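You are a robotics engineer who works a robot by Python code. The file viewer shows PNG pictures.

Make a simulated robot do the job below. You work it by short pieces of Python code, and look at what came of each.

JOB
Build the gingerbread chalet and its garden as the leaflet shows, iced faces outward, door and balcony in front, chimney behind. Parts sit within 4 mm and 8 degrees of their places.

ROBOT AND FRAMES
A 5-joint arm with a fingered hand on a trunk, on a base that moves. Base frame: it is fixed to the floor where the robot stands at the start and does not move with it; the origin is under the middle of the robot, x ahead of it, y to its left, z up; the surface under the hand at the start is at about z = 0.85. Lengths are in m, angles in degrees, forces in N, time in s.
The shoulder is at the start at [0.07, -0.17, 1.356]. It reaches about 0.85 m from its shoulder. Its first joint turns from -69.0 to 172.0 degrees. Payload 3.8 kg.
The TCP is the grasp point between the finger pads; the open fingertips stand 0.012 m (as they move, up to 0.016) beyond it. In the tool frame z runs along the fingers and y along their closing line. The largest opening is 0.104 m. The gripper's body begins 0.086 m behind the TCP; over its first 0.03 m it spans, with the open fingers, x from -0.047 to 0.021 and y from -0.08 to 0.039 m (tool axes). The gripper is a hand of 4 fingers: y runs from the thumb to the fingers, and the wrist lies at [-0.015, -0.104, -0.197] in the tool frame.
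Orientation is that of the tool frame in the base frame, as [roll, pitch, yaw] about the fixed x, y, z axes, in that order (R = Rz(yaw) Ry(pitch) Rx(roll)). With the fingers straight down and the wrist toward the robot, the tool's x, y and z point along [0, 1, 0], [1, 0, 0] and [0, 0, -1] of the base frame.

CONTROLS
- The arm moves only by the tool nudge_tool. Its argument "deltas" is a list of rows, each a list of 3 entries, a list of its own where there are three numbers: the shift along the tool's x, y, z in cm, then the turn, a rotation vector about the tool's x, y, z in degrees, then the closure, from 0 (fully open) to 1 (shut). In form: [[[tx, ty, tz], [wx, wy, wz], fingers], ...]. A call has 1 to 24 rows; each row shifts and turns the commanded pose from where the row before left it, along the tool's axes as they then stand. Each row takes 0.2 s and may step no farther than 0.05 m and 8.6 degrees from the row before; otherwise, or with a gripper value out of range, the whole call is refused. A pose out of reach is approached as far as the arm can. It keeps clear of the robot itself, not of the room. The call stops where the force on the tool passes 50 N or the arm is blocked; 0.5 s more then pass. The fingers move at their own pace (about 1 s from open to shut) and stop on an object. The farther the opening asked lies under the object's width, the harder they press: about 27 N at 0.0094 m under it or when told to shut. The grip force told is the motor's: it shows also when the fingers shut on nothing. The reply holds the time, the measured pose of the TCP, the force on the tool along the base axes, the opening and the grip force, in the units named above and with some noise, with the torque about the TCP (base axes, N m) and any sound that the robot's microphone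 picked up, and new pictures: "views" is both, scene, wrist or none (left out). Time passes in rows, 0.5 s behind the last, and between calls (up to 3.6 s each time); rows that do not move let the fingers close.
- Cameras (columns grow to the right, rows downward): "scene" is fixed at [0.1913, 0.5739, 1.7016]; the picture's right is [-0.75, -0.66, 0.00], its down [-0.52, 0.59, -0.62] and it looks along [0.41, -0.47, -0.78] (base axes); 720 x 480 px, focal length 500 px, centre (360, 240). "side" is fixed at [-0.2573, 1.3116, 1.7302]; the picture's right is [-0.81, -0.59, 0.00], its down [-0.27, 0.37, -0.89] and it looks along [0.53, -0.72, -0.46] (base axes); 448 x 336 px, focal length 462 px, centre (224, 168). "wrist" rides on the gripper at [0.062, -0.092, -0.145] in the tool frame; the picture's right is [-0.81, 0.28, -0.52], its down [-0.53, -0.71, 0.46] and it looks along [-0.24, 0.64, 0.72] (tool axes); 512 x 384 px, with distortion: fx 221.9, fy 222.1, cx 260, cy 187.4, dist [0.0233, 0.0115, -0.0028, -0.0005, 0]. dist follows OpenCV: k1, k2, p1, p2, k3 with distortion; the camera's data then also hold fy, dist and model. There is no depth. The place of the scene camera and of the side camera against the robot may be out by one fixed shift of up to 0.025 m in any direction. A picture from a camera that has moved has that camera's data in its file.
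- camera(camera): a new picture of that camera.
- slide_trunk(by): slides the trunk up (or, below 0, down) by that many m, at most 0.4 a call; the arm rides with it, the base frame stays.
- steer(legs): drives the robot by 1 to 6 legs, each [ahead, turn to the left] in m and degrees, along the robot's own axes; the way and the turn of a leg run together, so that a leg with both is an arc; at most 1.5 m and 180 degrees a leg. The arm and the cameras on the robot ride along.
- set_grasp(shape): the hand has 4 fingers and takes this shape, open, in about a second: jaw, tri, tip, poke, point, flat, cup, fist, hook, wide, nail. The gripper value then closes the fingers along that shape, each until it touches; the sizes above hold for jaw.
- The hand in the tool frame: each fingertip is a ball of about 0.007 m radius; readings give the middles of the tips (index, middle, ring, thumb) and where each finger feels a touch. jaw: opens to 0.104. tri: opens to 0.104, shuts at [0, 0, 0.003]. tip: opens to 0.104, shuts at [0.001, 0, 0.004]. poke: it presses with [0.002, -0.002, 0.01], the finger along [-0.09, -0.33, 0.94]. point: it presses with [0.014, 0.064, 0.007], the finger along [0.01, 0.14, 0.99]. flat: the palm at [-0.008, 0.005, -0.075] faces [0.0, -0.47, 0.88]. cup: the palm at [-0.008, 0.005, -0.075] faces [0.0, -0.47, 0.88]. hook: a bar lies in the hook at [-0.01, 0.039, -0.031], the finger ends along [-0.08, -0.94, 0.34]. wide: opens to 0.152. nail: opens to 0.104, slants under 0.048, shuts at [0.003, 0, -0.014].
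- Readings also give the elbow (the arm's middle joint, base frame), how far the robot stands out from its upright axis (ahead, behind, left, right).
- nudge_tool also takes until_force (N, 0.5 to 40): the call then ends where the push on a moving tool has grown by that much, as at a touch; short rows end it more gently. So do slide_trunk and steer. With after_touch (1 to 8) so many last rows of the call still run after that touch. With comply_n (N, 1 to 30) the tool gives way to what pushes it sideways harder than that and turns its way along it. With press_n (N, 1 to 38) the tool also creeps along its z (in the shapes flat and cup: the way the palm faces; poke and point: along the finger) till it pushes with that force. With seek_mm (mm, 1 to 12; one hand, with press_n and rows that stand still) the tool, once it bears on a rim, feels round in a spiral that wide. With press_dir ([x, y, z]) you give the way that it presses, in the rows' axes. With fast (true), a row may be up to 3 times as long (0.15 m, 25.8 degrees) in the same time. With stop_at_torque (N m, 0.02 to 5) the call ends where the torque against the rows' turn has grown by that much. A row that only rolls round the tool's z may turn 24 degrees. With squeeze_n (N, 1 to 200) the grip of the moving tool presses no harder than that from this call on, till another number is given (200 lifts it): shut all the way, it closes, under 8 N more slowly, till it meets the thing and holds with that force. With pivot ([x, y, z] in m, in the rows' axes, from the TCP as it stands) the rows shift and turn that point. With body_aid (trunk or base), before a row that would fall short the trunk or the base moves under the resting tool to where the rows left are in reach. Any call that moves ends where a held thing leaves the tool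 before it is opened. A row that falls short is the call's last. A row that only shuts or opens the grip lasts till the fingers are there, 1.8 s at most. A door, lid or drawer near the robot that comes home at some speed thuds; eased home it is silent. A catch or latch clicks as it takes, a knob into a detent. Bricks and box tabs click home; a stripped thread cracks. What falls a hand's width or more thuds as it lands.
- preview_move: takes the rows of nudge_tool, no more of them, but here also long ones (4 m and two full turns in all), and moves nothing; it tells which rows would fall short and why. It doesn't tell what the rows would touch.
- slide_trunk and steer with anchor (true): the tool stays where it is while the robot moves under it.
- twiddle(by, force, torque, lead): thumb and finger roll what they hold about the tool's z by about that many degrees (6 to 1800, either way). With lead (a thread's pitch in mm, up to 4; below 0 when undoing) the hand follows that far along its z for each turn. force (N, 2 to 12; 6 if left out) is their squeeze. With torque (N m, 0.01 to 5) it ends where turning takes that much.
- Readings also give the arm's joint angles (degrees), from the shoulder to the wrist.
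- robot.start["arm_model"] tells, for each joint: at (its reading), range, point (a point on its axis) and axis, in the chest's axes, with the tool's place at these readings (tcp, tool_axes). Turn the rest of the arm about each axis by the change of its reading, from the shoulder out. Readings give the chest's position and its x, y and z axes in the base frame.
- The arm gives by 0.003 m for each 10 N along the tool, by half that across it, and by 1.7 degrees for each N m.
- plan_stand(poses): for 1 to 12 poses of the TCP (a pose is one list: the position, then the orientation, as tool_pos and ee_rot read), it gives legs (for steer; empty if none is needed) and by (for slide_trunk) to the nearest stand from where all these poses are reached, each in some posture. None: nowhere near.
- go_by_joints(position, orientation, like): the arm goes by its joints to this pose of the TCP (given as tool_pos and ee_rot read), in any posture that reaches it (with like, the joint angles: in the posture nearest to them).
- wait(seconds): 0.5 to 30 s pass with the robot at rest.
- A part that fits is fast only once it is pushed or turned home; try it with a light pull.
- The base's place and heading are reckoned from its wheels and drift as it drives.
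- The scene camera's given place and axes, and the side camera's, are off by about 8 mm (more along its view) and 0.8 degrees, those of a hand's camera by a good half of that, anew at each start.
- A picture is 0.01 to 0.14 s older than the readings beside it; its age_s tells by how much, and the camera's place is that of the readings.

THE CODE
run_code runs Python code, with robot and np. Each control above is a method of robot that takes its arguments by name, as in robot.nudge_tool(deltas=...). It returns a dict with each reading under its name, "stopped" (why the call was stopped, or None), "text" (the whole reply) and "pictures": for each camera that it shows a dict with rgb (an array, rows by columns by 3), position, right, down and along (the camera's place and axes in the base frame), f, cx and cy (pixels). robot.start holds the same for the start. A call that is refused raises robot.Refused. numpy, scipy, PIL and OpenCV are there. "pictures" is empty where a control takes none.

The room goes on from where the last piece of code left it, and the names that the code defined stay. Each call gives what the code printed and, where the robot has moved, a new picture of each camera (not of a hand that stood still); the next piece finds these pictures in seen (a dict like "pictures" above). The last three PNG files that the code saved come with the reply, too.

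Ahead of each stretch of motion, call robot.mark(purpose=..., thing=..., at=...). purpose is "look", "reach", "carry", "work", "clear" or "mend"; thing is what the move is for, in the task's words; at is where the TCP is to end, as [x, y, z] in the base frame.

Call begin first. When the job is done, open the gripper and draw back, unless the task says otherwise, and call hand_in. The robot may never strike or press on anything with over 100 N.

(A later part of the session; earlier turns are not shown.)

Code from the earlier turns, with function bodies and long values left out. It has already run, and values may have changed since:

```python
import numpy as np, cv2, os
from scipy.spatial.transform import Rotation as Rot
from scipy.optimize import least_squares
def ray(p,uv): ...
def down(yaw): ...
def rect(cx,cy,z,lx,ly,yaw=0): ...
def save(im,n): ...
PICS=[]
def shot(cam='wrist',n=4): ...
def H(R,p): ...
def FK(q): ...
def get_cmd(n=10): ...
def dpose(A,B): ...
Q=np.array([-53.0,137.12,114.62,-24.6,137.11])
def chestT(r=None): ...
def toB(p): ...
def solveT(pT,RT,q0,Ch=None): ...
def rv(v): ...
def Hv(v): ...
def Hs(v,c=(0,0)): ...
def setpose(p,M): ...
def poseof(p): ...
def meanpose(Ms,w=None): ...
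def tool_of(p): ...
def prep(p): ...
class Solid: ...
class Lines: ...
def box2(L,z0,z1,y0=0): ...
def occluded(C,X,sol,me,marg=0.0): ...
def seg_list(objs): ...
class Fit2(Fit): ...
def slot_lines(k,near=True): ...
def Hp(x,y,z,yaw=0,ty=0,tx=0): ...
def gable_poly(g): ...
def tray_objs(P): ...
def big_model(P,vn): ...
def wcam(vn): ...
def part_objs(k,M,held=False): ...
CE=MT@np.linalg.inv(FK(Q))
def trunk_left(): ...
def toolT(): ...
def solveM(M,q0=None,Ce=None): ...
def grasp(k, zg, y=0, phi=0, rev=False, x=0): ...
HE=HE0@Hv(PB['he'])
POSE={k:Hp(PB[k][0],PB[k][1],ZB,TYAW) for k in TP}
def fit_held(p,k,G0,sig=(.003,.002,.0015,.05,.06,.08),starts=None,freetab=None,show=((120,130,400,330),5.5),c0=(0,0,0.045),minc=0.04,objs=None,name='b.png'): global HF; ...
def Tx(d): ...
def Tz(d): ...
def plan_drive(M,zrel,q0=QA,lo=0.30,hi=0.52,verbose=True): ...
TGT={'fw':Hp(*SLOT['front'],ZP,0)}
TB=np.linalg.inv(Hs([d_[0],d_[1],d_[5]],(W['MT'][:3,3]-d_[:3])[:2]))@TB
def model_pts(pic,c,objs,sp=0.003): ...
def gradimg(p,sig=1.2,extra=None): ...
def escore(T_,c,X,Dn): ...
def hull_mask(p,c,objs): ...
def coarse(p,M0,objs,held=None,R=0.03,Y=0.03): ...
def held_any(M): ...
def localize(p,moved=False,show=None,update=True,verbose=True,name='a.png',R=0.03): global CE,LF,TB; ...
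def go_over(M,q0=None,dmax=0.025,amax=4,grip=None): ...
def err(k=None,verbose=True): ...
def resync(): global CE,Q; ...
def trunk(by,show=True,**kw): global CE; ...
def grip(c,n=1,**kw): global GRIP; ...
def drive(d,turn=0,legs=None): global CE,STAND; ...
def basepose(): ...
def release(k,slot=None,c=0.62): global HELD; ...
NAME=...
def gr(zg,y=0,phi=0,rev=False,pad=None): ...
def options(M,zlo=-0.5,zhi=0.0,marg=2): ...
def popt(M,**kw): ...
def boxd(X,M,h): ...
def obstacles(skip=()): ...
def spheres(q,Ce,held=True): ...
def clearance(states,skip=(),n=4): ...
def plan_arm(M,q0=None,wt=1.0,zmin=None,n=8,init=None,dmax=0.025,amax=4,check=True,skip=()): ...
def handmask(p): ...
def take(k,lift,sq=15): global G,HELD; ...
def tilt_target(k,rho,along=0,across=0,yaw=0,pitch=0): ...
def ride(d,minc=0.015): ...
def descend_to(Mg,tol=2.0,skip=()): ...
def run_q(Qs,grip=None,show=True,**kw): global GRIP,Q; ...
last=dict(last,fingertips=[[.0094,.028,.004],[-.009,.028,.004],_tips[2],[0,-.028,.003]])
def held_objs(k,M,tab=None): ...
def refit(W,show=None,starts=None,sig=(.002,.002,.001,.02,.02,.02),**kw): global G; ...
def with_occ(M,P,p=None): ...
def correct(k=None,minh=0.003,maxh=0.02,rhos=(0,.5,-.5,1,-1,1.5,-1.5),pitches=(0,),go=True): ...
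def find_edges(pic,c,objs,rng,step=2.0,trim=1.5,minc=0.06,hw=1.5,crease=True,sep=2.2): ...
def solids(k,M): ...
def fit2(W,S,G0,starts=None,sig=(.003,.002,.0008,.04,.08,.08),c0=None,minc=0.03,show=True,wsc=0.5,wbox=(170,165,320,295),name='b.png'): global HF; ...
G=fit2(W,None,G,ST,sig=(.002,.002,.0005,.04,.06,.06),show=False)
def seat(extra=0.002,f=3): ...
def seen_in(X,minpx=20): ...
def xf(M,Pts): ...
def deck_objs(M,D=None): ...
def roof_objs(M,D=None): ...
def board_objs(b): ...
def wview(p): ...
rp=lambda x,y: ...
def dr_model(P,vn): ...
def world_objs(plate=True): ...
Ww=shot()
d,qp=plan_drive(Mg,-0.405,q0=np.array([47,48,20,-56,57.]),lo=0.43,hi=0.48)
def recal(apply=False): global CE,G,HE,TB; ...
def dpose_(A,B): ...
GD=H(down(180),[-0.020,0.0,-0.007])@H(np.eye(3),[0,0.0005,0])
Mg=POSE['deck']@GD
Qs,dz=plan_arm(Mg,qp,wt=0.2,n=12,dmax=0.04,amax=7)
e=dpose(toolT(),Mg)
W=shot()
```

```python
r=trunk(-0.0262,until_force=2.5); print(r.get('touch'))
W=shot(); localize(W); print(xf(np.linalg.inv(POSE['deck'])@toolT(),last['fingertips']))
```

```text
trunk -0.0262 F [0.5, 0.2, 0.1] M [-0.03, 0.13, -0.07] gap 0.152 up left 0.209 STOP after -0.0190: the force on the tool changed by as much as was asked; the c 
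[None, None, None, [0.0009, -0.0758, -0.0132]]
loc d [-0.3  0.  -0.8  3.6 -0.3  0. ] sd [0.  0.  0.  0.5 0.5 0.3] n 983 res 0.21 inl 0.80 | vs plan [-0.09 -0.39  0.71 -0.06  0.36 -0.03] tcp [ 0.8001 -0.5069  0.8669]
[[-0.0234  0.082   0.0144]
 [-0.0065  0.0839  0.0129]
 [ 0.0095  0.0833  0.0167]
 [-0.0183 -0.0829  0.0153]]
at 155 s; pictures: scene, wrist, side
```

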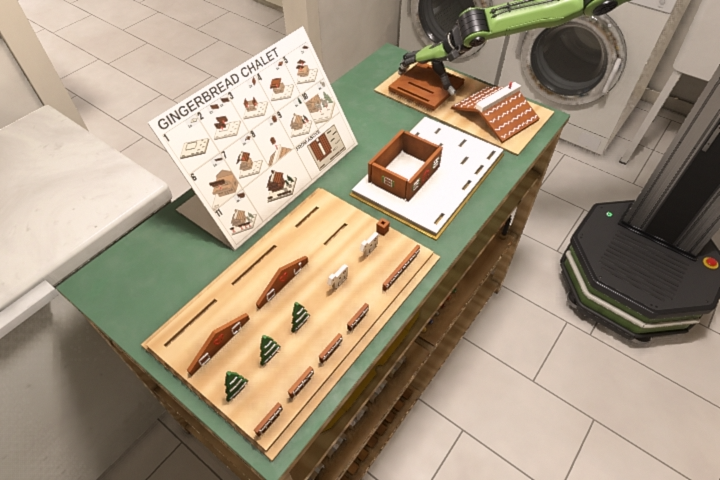

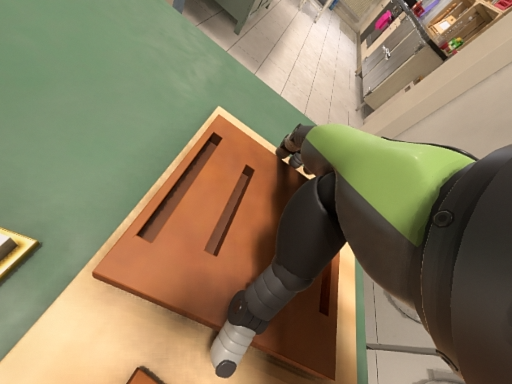

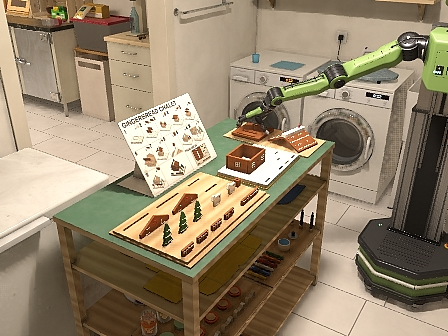

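```python
c=setpose(Ww,HE)
for nm,uv,x in(('joint',(180+147/2.5,100+520/2.5),0.009),('nail',(180+112/2.5,100+660/2.5),0.0)):
    d=ray(c,uv)[0]; print(nm,c['position']+d*(x-c['position'][0])/d[0])
M=toolT()@H(np.eye(3),[0,-0.002,0]); q,dz=solveM(M); print(q-Q,dz)
run_q([Q,q]); print(last.get('touch'))
L=xf(np.linalg.inv(POSE['deck'])@toolT(),last['fingertips']); print(L)
r=trunk(0.0065-L[:,2].mean(),until_force=6); print(r.get('touch'))
W=shot(); localize(W); print(xf(np.linalg.inv(POSE['deck'])@toolT(),last['fingertips']))
```

```text
joint [ 0.009  -0.0672 -0.0353]
nail [ 0.     -0.0882 -0.0195]
[-0.4984 -0.2651  0.0997  0.2359  0.4539] 0.004224547439110216
arm 1 rows; joints-cmd [ 0.4  0.1 -0.3  0.2 -0.2] F [0.4, 0.1, 4.4] gap 0.152 
[None, None, None, [-0.0013, -0.0734, -0.0152]]
[[-0.0234  0.08    0.0102]
 [-0.0065  0.0819  0.0086]
 [ 0.0095  0.0813  0.0124]
 [-0.0183 -0.0849  0.011 ]]
trunk -0.0041 F [0.6, 0.4, 7.4] M [-0.03, 0.53, 0.07] gap 0.1521 up left 0.213  
[[0.0071, 0.0749, -0.0172], None, None, [0.0004, -0.073, -0.016]]
loc d [ 0.1 -0.2  0.4  3.8  0.5 -0.1] sd [0.  0.  0.  0.5 0.5 0.3] n 986 res 0.23 inl 0.73 | vs plan [-0.24  0.28  5.22  0.38  0.3   0.14] tcp [ 0.7979 -0.5065  0.8639]
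[[-0.0238  0.0798  0.0109]
 [-0.0069  0.0817  0.0093]
 [ 0.0091  0.0813  0.013 ]
 [-0.0184 -0.0856  0.0136]]
at 156 s; pictures: scene, wrist, side
```

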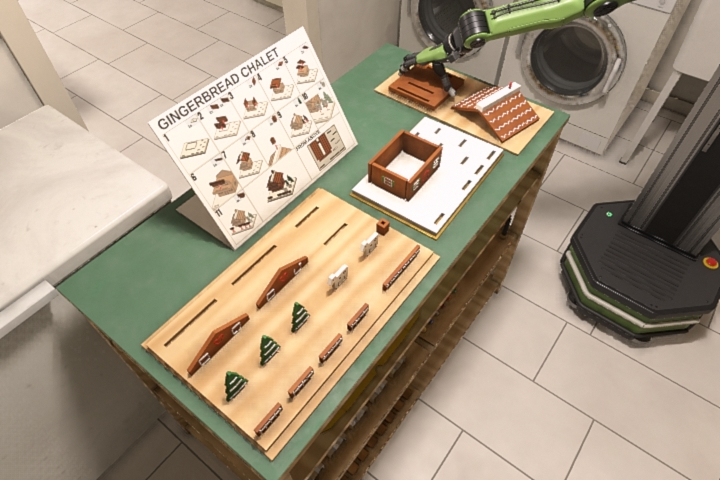

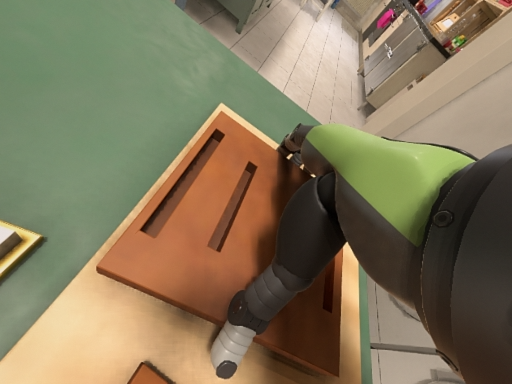

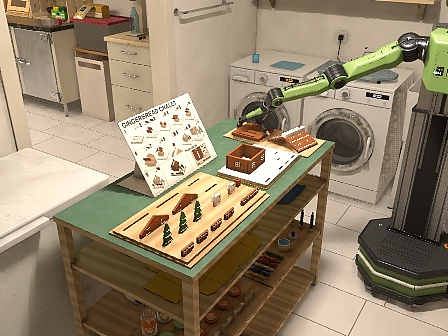

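```python
trunk(0.002); print(last.get('touch'))
grip(1.0,squeeze_n=200); print(last['fingertips'])
W=shot(); localize(W); G=np.linalg.inv(toolT())@POSE['deck']; print(G[:3,3])
HELD='deck'; robot.mark(purpose='carry',thing=NAME['deck'],at=toB((TGT['deck']@np.linalg.inv(G))[:3,3]))
r=trunk(0.008,until_force=12); print(r['grip_force'],r['fingertips'],r.get('touch'))
W=shot(); localize(W)
DB=(60,100,360,384)
G1=fit2(W,None,G,[(0,0,dz,tx,0,0) for dz in(0,-.004,-.008) for tx in(0,.03)],sig=(.002,.002,.005,.05,.05,.02),wbox=DB); print(dpose(POSE['deck'],toolT()@G1))
```

```text
trunk 0.0020 F [-0.6, -0.8, 5.6] M [0.0, 0.38, 0.03] gap 0.1521 up left 0.211  
[[0.0062, 0.0751, -0.0173], None, None, [-0.0011, -0.0739, -0.0156]]
grip 1.0 gap 0.1503 Fg 4.9 F [0.62, -0.53, 6.47] M [0.04, 0.5, 0.02] touch [[0.0056, 0.0748, -0.0158], [-0.0115, 0.0745, -0.0107], None, [-0.0005, -0.0733, -0.0146]]  
[[0.0055, 0.0822, -0.0143], [-0.0112, 0.0818, -0.0111], [-0.0275, 0.0823, -0.0139], [0.0001, -0.0842, -0.015]]
loc d [ 0.2 -0.5  0.1  4.8 -0.9  0.3] sd [0.  0.  0.  0.5 0.5 0.3] n 978 res 0.22 inl 0.74 | vs plan [ 0.19  0.2  -1.42 -0.19 -0.12  0.01] tcp [ 0.798  -0.5063  0.8644]
[-0.0184  0.0015 -0.0026]
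trunk 0.0080 F [0.1, -1.2, 0.5] M [-0.02, 0.18, 0.03] gap 0.1491 up left 0.203  
4.9 [[0.0058, 0.0809, -0.0133], [-0.011, 0.0798, -0.0107], [-0.027, 0.0807, -0.0146], [0.0001, -0.082, -0.0137]] [[0.0054, 0.074, -0.0157], [-0.0111, 0.0738, -0.011], [-0.0269, 0.0733, -0.0143], [-0.0009, -0.0732, -0.0124]]
loc d [-0.3  0.8  0.1 -2.2 -1.2  1.3] sd [0.1 0.1 0.1 1.1 0.9 0.8] n 278 res 0.10 inl 1.00 | vs plan [-0.03  0.3  -4.7  -0.44 -0.18  0.  ] tcp [ 0.798  -0.506   0.8677]
held d [-0.1 -0.2 -2.5 15.1  1.1 -2.5] sd [0.  0.  0.1 1.1 1.1 0.5] ['W n1421 res0.21']
[-0.28  0.39  0.95 -0.41 -1.04 -0.14]
at 159 s; pictures: scene, wrist, side, b.png
```

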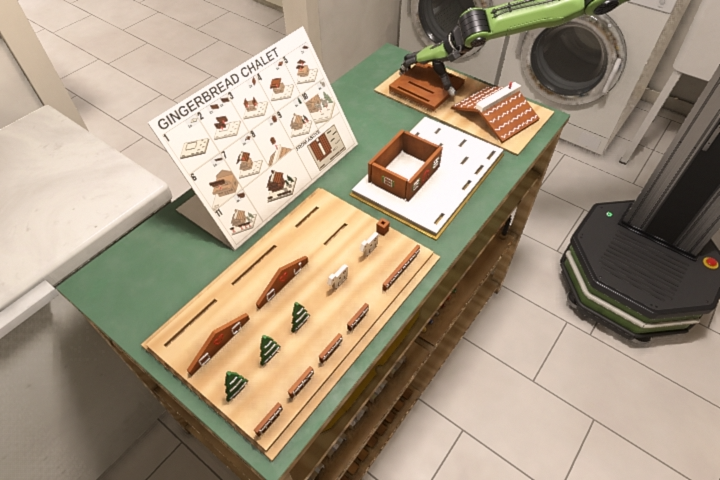

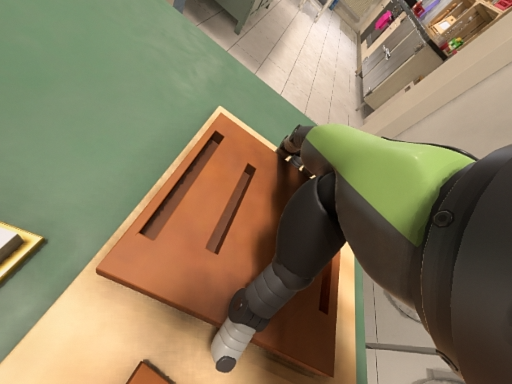

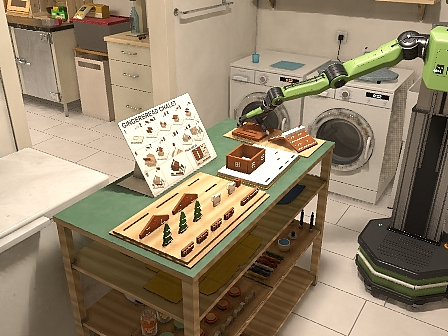

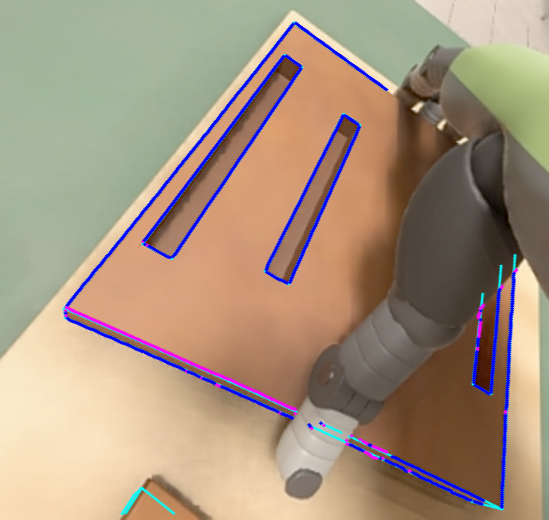

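```python
r=grip(1.0,n=3,squeeze_n=15); print(r['fingertips']); print(r['text'][:900])
W=shot(); localize(W,verbose=False)
G1=fit2(W,None,G1,[(0,0,dz,tx,0,0) for dz in(0,-.003) for tx in(0,.03)],sig=(.002,.002,.005,.05,.05,.02),show=False); print(dpose(POSE['deck'],toolT()@G1))
```

```text
grip 1.0 gap 0.1472 Fg 4.8 F [0.8, 0.13, -0.23] M [0.01, 0.18, -0.02] touch [[0.006, 0.0736, -0.0137], [-0.0101, 0.0743, -0.0097], None, [0.0008, -0.0741, -0.0121]]  
[[0.006, 0.08, -0.0115], [-0.011, 0.0798, -0.0107], [-0.0265, 0.0816, -0.0145], [0.0001, -0.082, -0.0137]]
clock: 160.0
tool_pos: [0.8448, -0.487, 0.869]
ee_rot: [-179.9, -0.2, 90.4]
ft_force: [1.2, 0.1, 0.0]
mean force: [0.8, 0.13, -0.23]
moment: [0.01, 0.18, -0.02]
finger_gap: 0.1472
grip_force: 4.8
shape: wide
fingertips: [[0.006, 0.08, -0.0115], [-0.011, 0.0798, -0.0107], [-0.0265, 0.0816, -0.0145], [0.0001, -0.082, -0.0137]]
touch: [[0.006, 0.0736, -0.0137], [-0.0101, 0.0743, -0.0097], -, [0.0008, -0.0741, -0.0121]]
joint angles: [47.2, 47.5, 0.0, 18.4, 0.0, -53.8, 56.9]
elbow: [0.5332, -0.6793, 1.1494]
joints allow a turn about the tool's z of: [0.0, 0.0]
trunk travel left (down, up): [-0.737, 0.203]
robot x, y, heading: [0.1139, -0.9374, 89.6]
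stands out: [0.532, 0.272, 0.309, 0.823]
chest position: [0.1134, -0.937, 1.2833]
chest axes: [[0.006, 1.0, 0.0], [-1.0, 0.006, 0.0005], [0.0005, 0.0, 1.0]]
held d [-0.  -0.4 -0.4 -3.5 -0.5  0.2] sd [0.  0.  0.1 1.1 1.1 0.4] ['W n1431 res0.19']
[-0.36  0.37  0.79 -0.39 -0.86 -0.12]
at 160 s; pictures: scene, wrist, side
```

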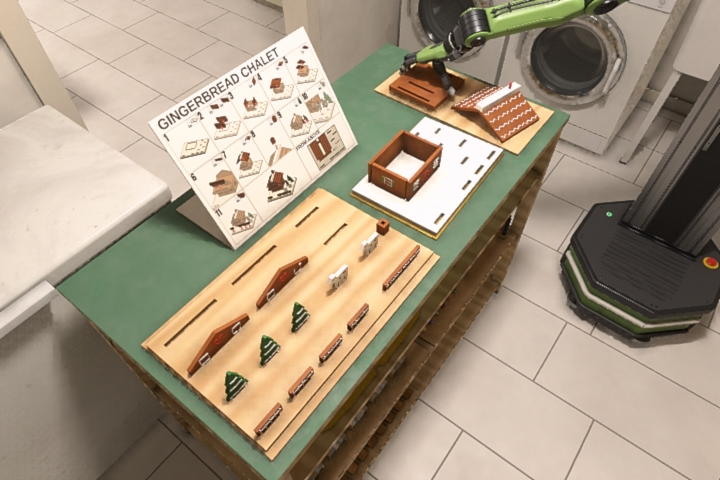

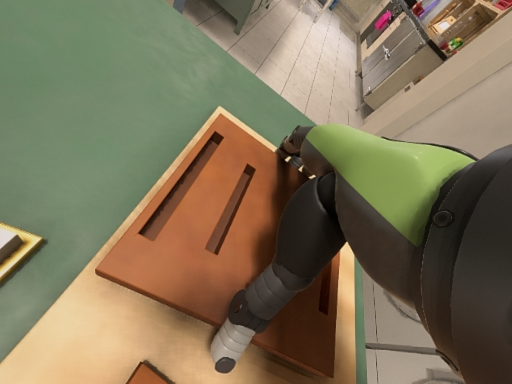

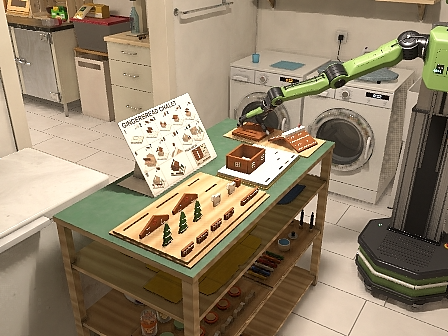

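```python
r=trunk(0.004,until_force=12); print(r['grip_force'],r['fingertips'],r.get('touch'))
W=shot(); localize(W,verbose=False)
G1=fit2(W,None,G1,[(0,0,dz,tx,0,0) for dz in(0,-.003) for tx in(0,.03)],sig=(.002,.002,.005,.05,.05,.02),show=False); print(dpose(POSE['deck'],toolT()@G1),toolT()[:3,3])
```

```text
trunk 0.0040 F [0.6, -1.2, -0.3] M [-0.03, 0.19, -0.03] gap 0.1452 up left 0.199  
6.1 [[0.006, 0.0773, -0.0118], [-0.0113, 0.0782, -0.0092], [-0.0271, 0.0796, -0.0134], [0.0002, -0.08, -0.0125]] [[0.0059, 0.0722, -0.0125], [-0.0115, 0.0722, -0.0088], None, [-0.0014, -0.0752, -0.0086]]
held d [ 0.1 -1.6 -3.  12.3 -0.4  2.1] sd [0.  0.  0.1 1.1 1.1 0.4] ['W n1423 res0.17']
[-1.58  0.49  1.49 -0.43 -1.53  0.03] [ 0.7985 -0.5059  0.8716]
at 161 s; pictures: scene, wrist, side
```

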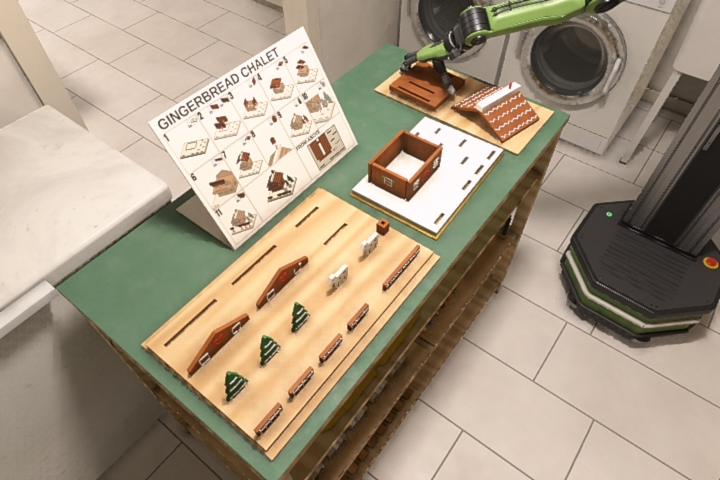

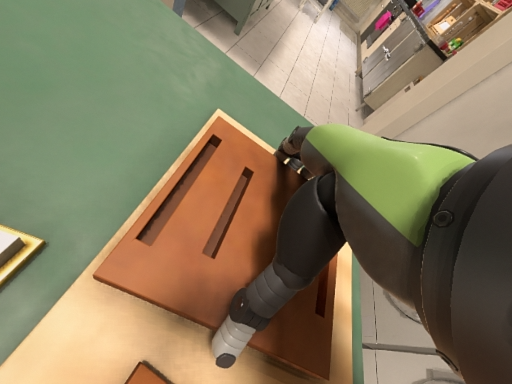

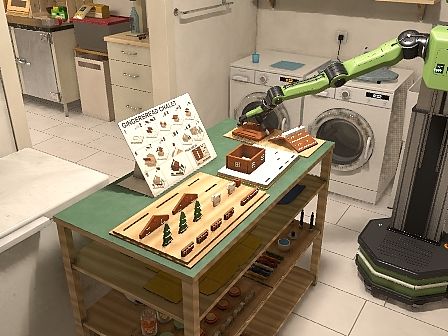

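```python
robot.mark(purpose='mend',thing=NAME['deck'],at=toB(toolT()[:3,3]-[0,0,0.005]))
grip(0.0,squeeze_n=200); HELD=None
W=shot()
def refit_static(k,W,sig=(.003,.003,.0003,.002,.002,.02),show=None):
    c=setpose(W,W['MT']@HE); oth=[s_ for j in POSE if j!=k and j!=HELD for s_ in solids(j,POSE[j])]
    for s_ in oth: s_.use=False
    F_=Fit2({'g':(np.zeros(6),sig)},lambda P,vn:solids(k,POSE[k]@Hv(P['g']))+oth,{'W':(W,lambda P:c,0.2)}); F_.run((5,3),crease=False,sep=0); F_.run((2,1.0))
    r=F_.vres(F_.P,'W'); print(k,'moved',(F_.P['g']*1000).round(1),'sd',(F_.sd['g']*1000).round(1),'n',len(r),'res %.2f'%(np.median(np.abs(r))*1.48))
    if show: save(F_.show('W',*show),'c.png')
    return POSE[k]@Hv(F_.P['g'])
Pd=POSE.pop('deck'); localize(W); POSE['deck']=Pd; POSE['deck']=refit_static('deck',W)
print(xf(np.linalg.inv(POSE['deck'])@toolT(),last['fingertips']))
r=trunk(-0.007,until_force=1.5); print(r.get('touch'))
r=grip(1.0,squeeze_n=200); r=grip(1.0,n=4); print(r['fingertips'])
```

```text
grip 0.0 gap 0.1521 Fg 0.0 F [0.32, 0.0, 0.09] M [0.0, 0.0, 0.0] touch None  
loc d [-0.1 -0.2 -0.6 -1.7 -1.6 -1.6] sd [0.1 0.1 0.1 1.1 0.9 0.8] n 279 res 0.09 inl 1.00 | vs plan [ 0.17 -0.18  0.04 -0.04 -0.28 -0.01] tcp [ 0.7987 -0.506   0.8717]
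deck moved [-0.4 -1.9  0.2 -0.4 -3.9  0.1] sd [0.  0.  0.  0.9 0.9 0.4] n 712 res 0.17
[[-0.0241  0.082   0.0186]
 [-0.0066  0.0838  0.0182]
 [ 0.009   0.0852  0.0214]
 [-0.0182 -0.0819  0.0195]]
trunk -0.0070 F [-0.2, 0.1, 1.6] M [0.0, 0.04, 0.05] gap 0.1516 up left 0.201 STOP after -0.0047: the force on the tool changed by as much as was asked; the c 
[None, None, None, [0.0001, -0.0749, -0.0133]]
grip 1.0 gap 0.1474 Fg 4.9 F [0.34, -0.33, 1.49] M [0.0, 0.19, 0.03] touch [[0.0057, 0.0738, -0.0112], [-0.012, 0.0724, -0.0106], [-0.0269, 0.0734, -0.0125], [0.0003, -0.0754, -0.0127]]  
grip 1.0 gap 0.1475 Fg 5.3 F [0.51, -0.48, 2.76] M [0.01, 0.14, 0.06] touch [[0.006, 0.0732, -0.0121], [-0.0107, 0.0725, -0.0099], [-0.0269, 0.0732, -0.012], [-0.0002, -0.0749, -0.0121]]  
[[0.0068, 0.0789, -0.0107], [-0.0118, 0.0791, -0.0086], [-0.0262, 0.0779, -0.0135], [-0.0003, -0.0823, -0.0139]]
at 165 s; pictures: scene, wrist, side
```

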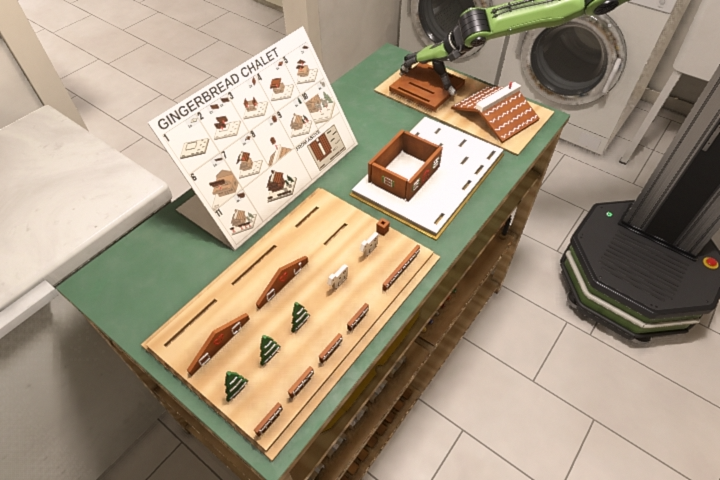

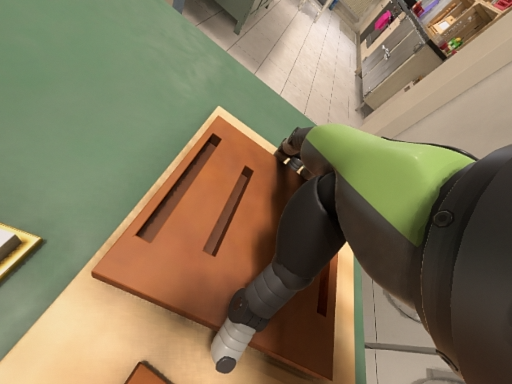

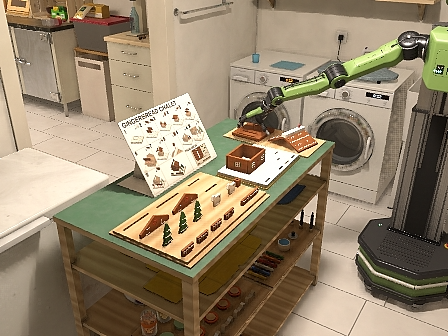

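```python
import inspect,time
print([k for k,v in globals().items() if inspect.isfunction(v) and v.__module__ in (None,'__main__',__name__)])
for c in ['scene','side','wrist']:
    r=robot.camera(camera=c)
    from PIL import Image
    im=Image.fromarray(r['pictures'][c]['rgb'])
    im=im.resize((im.width*2,im.height*2),Image.LANCZOS)
    im.save(f'/tmp/cur_{c}.png')
print(r['text'])
```

```text
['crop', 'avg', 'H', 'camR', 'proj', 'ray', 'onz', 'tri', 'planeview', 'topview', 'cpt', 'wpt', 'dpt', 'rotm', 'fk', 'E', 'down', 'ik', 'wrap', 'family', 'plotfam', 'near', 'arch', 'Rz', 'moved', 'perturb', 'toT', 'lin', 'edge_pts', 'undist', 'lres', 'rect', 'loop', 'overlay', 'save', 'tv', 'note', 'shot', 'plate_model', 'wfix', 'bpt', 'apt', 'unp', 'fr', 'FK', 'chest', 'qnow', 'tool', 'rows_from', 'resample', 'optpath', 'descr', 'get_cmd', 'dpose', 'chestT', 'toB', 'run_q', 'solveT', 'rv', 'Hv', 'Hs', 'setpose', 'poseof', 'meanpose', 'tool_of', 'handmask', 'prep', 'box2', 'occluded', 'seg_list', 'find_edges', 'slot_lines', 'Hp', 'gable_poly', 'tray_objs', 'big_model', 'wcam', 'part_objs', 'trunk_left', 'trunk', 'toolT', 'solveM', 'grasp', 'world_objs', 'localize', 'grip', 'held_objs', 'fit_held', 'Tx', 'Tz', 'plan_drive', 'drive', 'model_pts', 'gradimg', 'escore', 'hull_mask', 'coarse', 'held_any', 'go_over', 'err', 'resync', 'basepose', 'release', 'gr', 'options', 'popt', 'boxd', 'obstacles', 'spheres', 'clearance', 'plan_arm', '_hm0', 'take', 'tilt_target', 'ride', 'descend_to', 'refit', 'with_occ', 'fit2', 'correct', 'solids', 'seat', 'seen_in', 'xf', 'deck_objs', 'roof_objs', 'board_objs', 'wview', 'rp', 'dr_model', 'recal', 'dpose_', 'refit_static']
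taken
at 165 s; pictures: cur_scene.png, cur_side.png, cur_wrist.png
```

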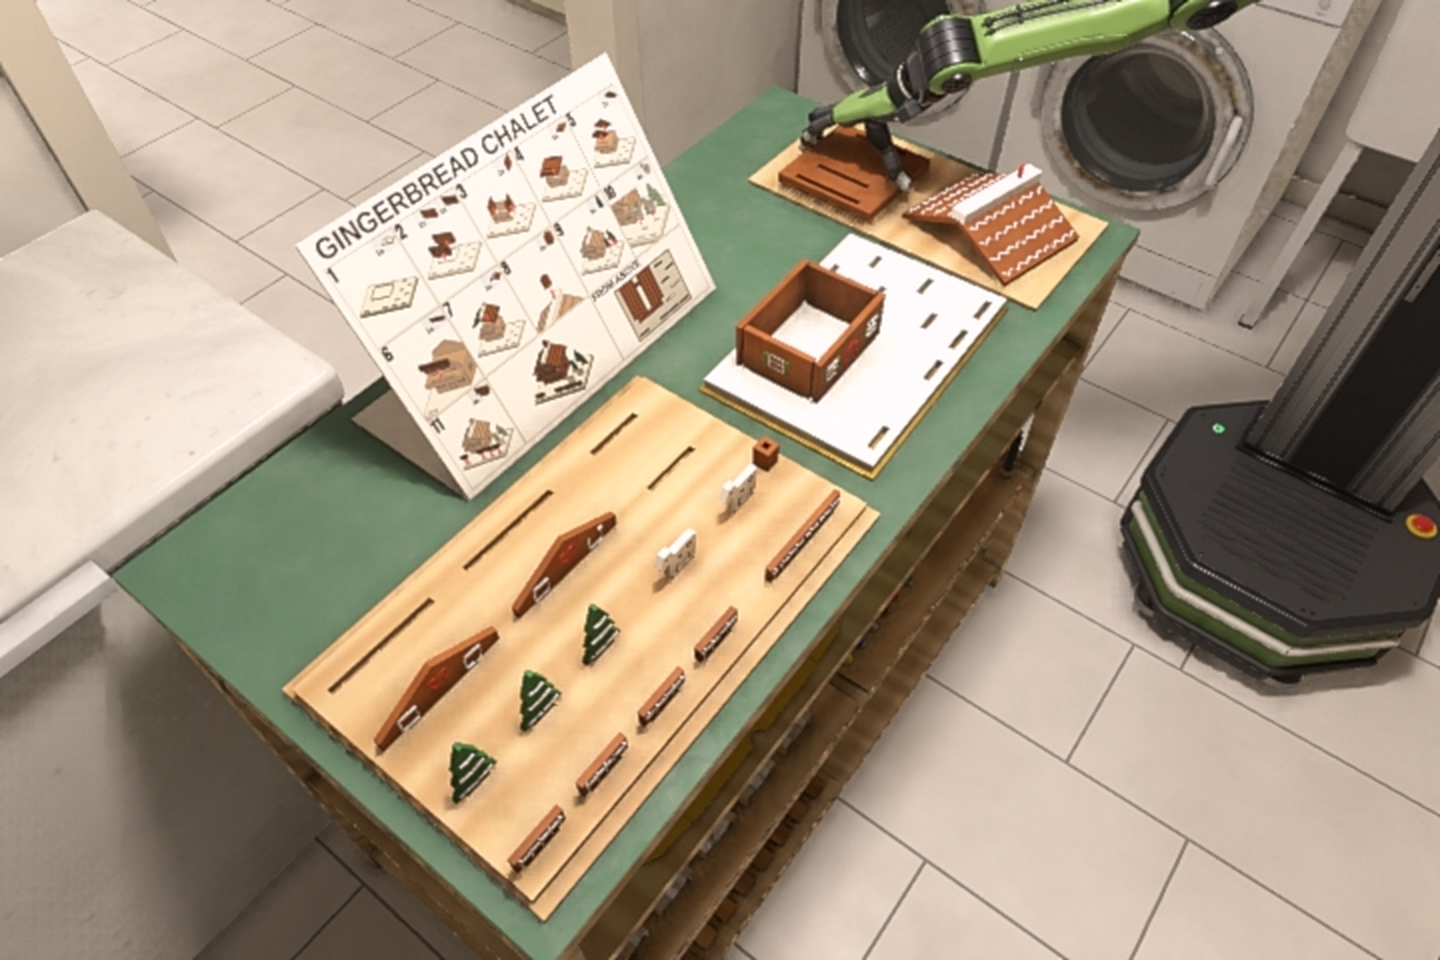

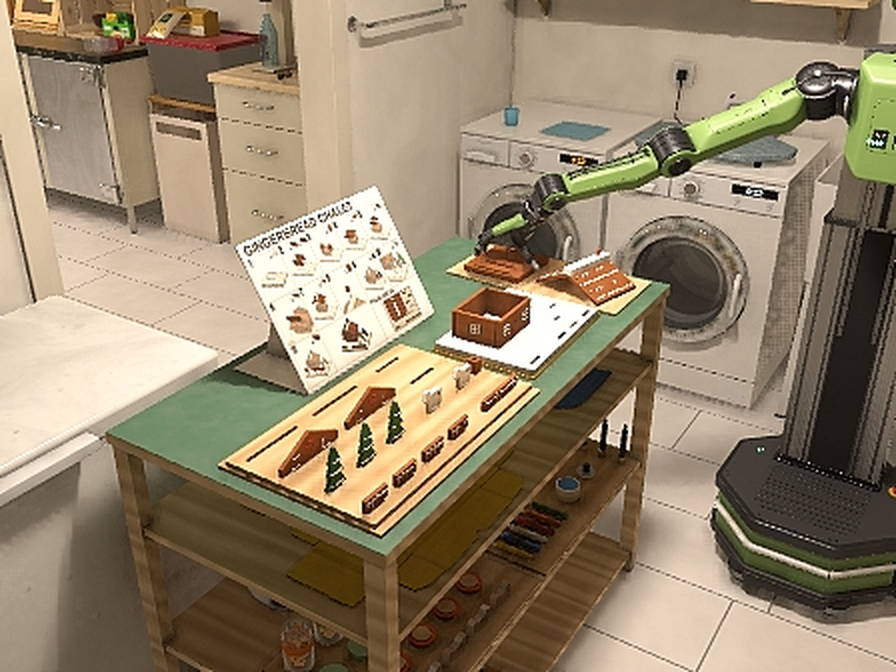

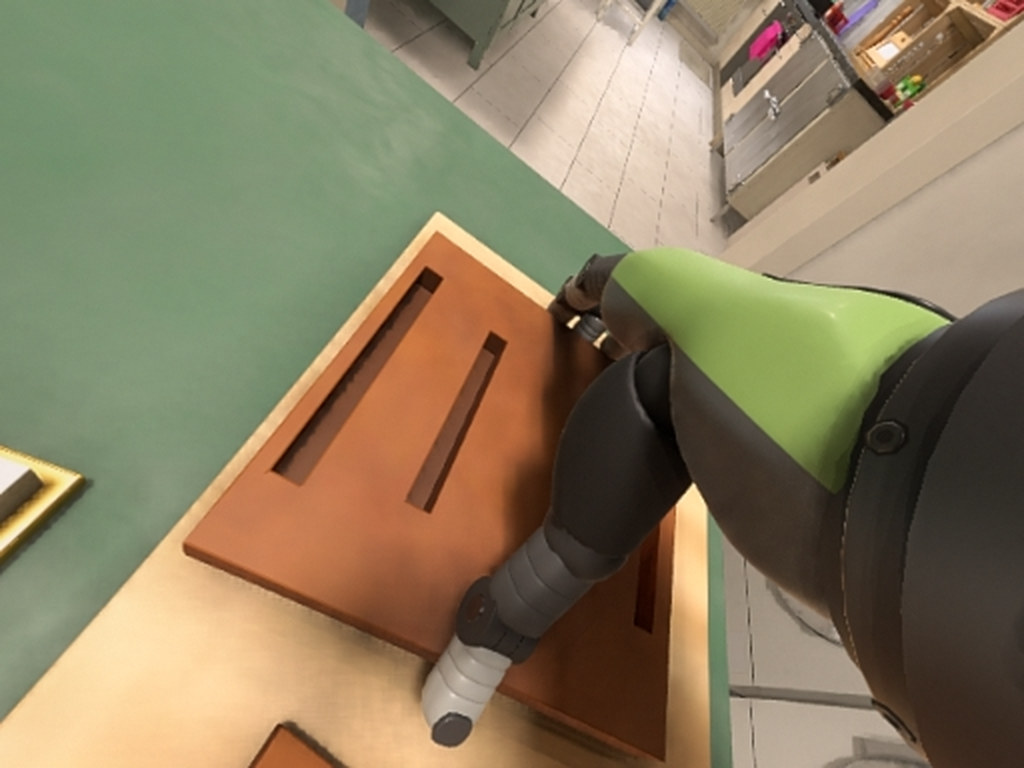

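```python
X=xf(POSE['deck'],rect(-0.017,0,0.0146,0.154,0.148))
print(seen_in(X))
for i,p in enumerate(PICS):
    if i>60: print(i,p['cam'],p['rd']['clock'],p['rd']['tool_pos'],p['rd'].get('shape'),p['rd']['finger_gap'],p['rd']['grip_force'],p['rd']['ft_force'])
```

```text
[(0, np.float64(0.5), np.float64(0.53)), (1, np.float64(0.5), np.float64(0.6)), (13, np.float64(0.5), np.float64(0.39)), (19, np.float64(0.5), np.float64(0.63)), (20, np.float64(0.5), np.float64(0.57)), (21, np.float64(0.5), np.float64(0.63)), (22, np.float64(0.75), np.float64(0.45)), (56, np.float64(0.75), np.float64(0.39)), (70, np.float64(0.75), np.float64(0.33)), (71, np.float64(0.75), np.float64(0.25)), (72, np.float64(0.75), np.float64(0.18)), (73, np.float64(0.5), np.float64(0.17)), (74, np.float64(0.75), np.float64(0.17)), (75, np.float64(0.75), np.float64(0.17)), (76, np.float64(0.75), np.float64(0.17)), (77, np.float64(0.75), np.float64(0.17)), (78, np.float64(0.75), np.float64(0.17)), (79, np.float64(0.75), np.float64(0.17))]
61 wrist 138.0 [0.6971, -0.2259, 0.936] tri 0.0006 6.8 [0.4, 0.4, -0.4]
62 scene 138.0 [0.6971, -0.2259, 0.936] tri 0.0006 6.8 [0.4, 0.4, -0.4]
63 wrist 139.0 [0.6966, -0.2252, 0.9349] tri 0.0011 6.8 [-0.1, -0.3, 0.0]
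64 wrist 141.0 [0.6975, -0.2259, 0.9164] tri 0.0016 6.8 [-1.3, -0.1, 0.6]
65 scene 141.0 [0.6975, -0.2259, 0.9164] tri 0.0016 6.8 [-1.3, -0.1, 0.6]
66 wrist 144.2 [0.6964, -0.2251, 1.0256] tri 0.0396 0.0 [-0.1, 0.0, -0.3]
67 wrist 145.2 [0.6962, -0.2251, 1.0261] wide 0.148 0.2 [0.5, -0.9, -0.1]
68 side 145.2 [0.6962, -0.2251, 1.0261] wide 0.148 0.2 [0.5, -0.9, -0.1]
69 scene 145.2 [0.6962, -0.2251, 1.0261] wide 0.148 0.2 [0.5, -0.9, -0.1]
70 wrist 147.2 [0.6965, -0.4896, 1.0272] wide 0.152 0.0 [0.0, -0.3, -0.8]
71 wrist 151.4 [0.8458, -0.4855, 0.9816] wide 0.152 0.1 [1.1, -0.7, -0.2]
72 wrist 153.1 [0.8455, -0.4865, 0.8876] wide 0.152 0.0 [-0.3, 0.3, -0.1]
73 wrist 155.0 [0.8463, -0.4866, 0.8686] wide 0.152 0.1 [0.5, 0.2, 0.1]
74 wrist 156.3 [0.8439, -0.4864, 0.8644] wide 0.1521 0.1 [0.6, 0.4, 7.4]
75 wrist 157.6 [0.8447, -0.4856, 0.8658] wide 0.1503 4.9 [-0.1, -0.1, 7.0]
76 wrist 158.9 [0.8446, -0.487, 0.8689] wide 0.1491 4.9 [0.1, -1.2, 0.5]
77 wrist 160.0 [0.8448, -0.487, 0.869] wide 0.1472 4.8 [1.2, 0.1, 0.0]
78 wrist 161.0 [0.8456, -0.4861, 0.8737] wide 0.1452 6.1 [0.6, -1.2, -0.3]
79 wrist 162.1 [0.8457, -0.4863, 0.8737] wide 0.1521 0.0 [0.3, 0.1, -0.5]
at 165 s; pictures: none, as the robot has not moved
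```

```python
a=cv2.resize(PICS[70]['rgb'],None,fx=2,fy=2,interpolation=cv2.INTER_CUBIC); save(a,'a.png')
a=cv2.resize(PICS[71]['rgb'],None,fx=2,fy=2,interpolation=cv2.INTER_CUBIC); save(a,'b.png')
S=PICS[69]; a=cv2.resize(S['rgb'][40:170,360:580],None,fx=6,fy=6,interpolation=cv2.INTER_CUBIC); save(a,'c.png')
```

```text
at 165 s; pictures: a.png, b.png, c.png
```

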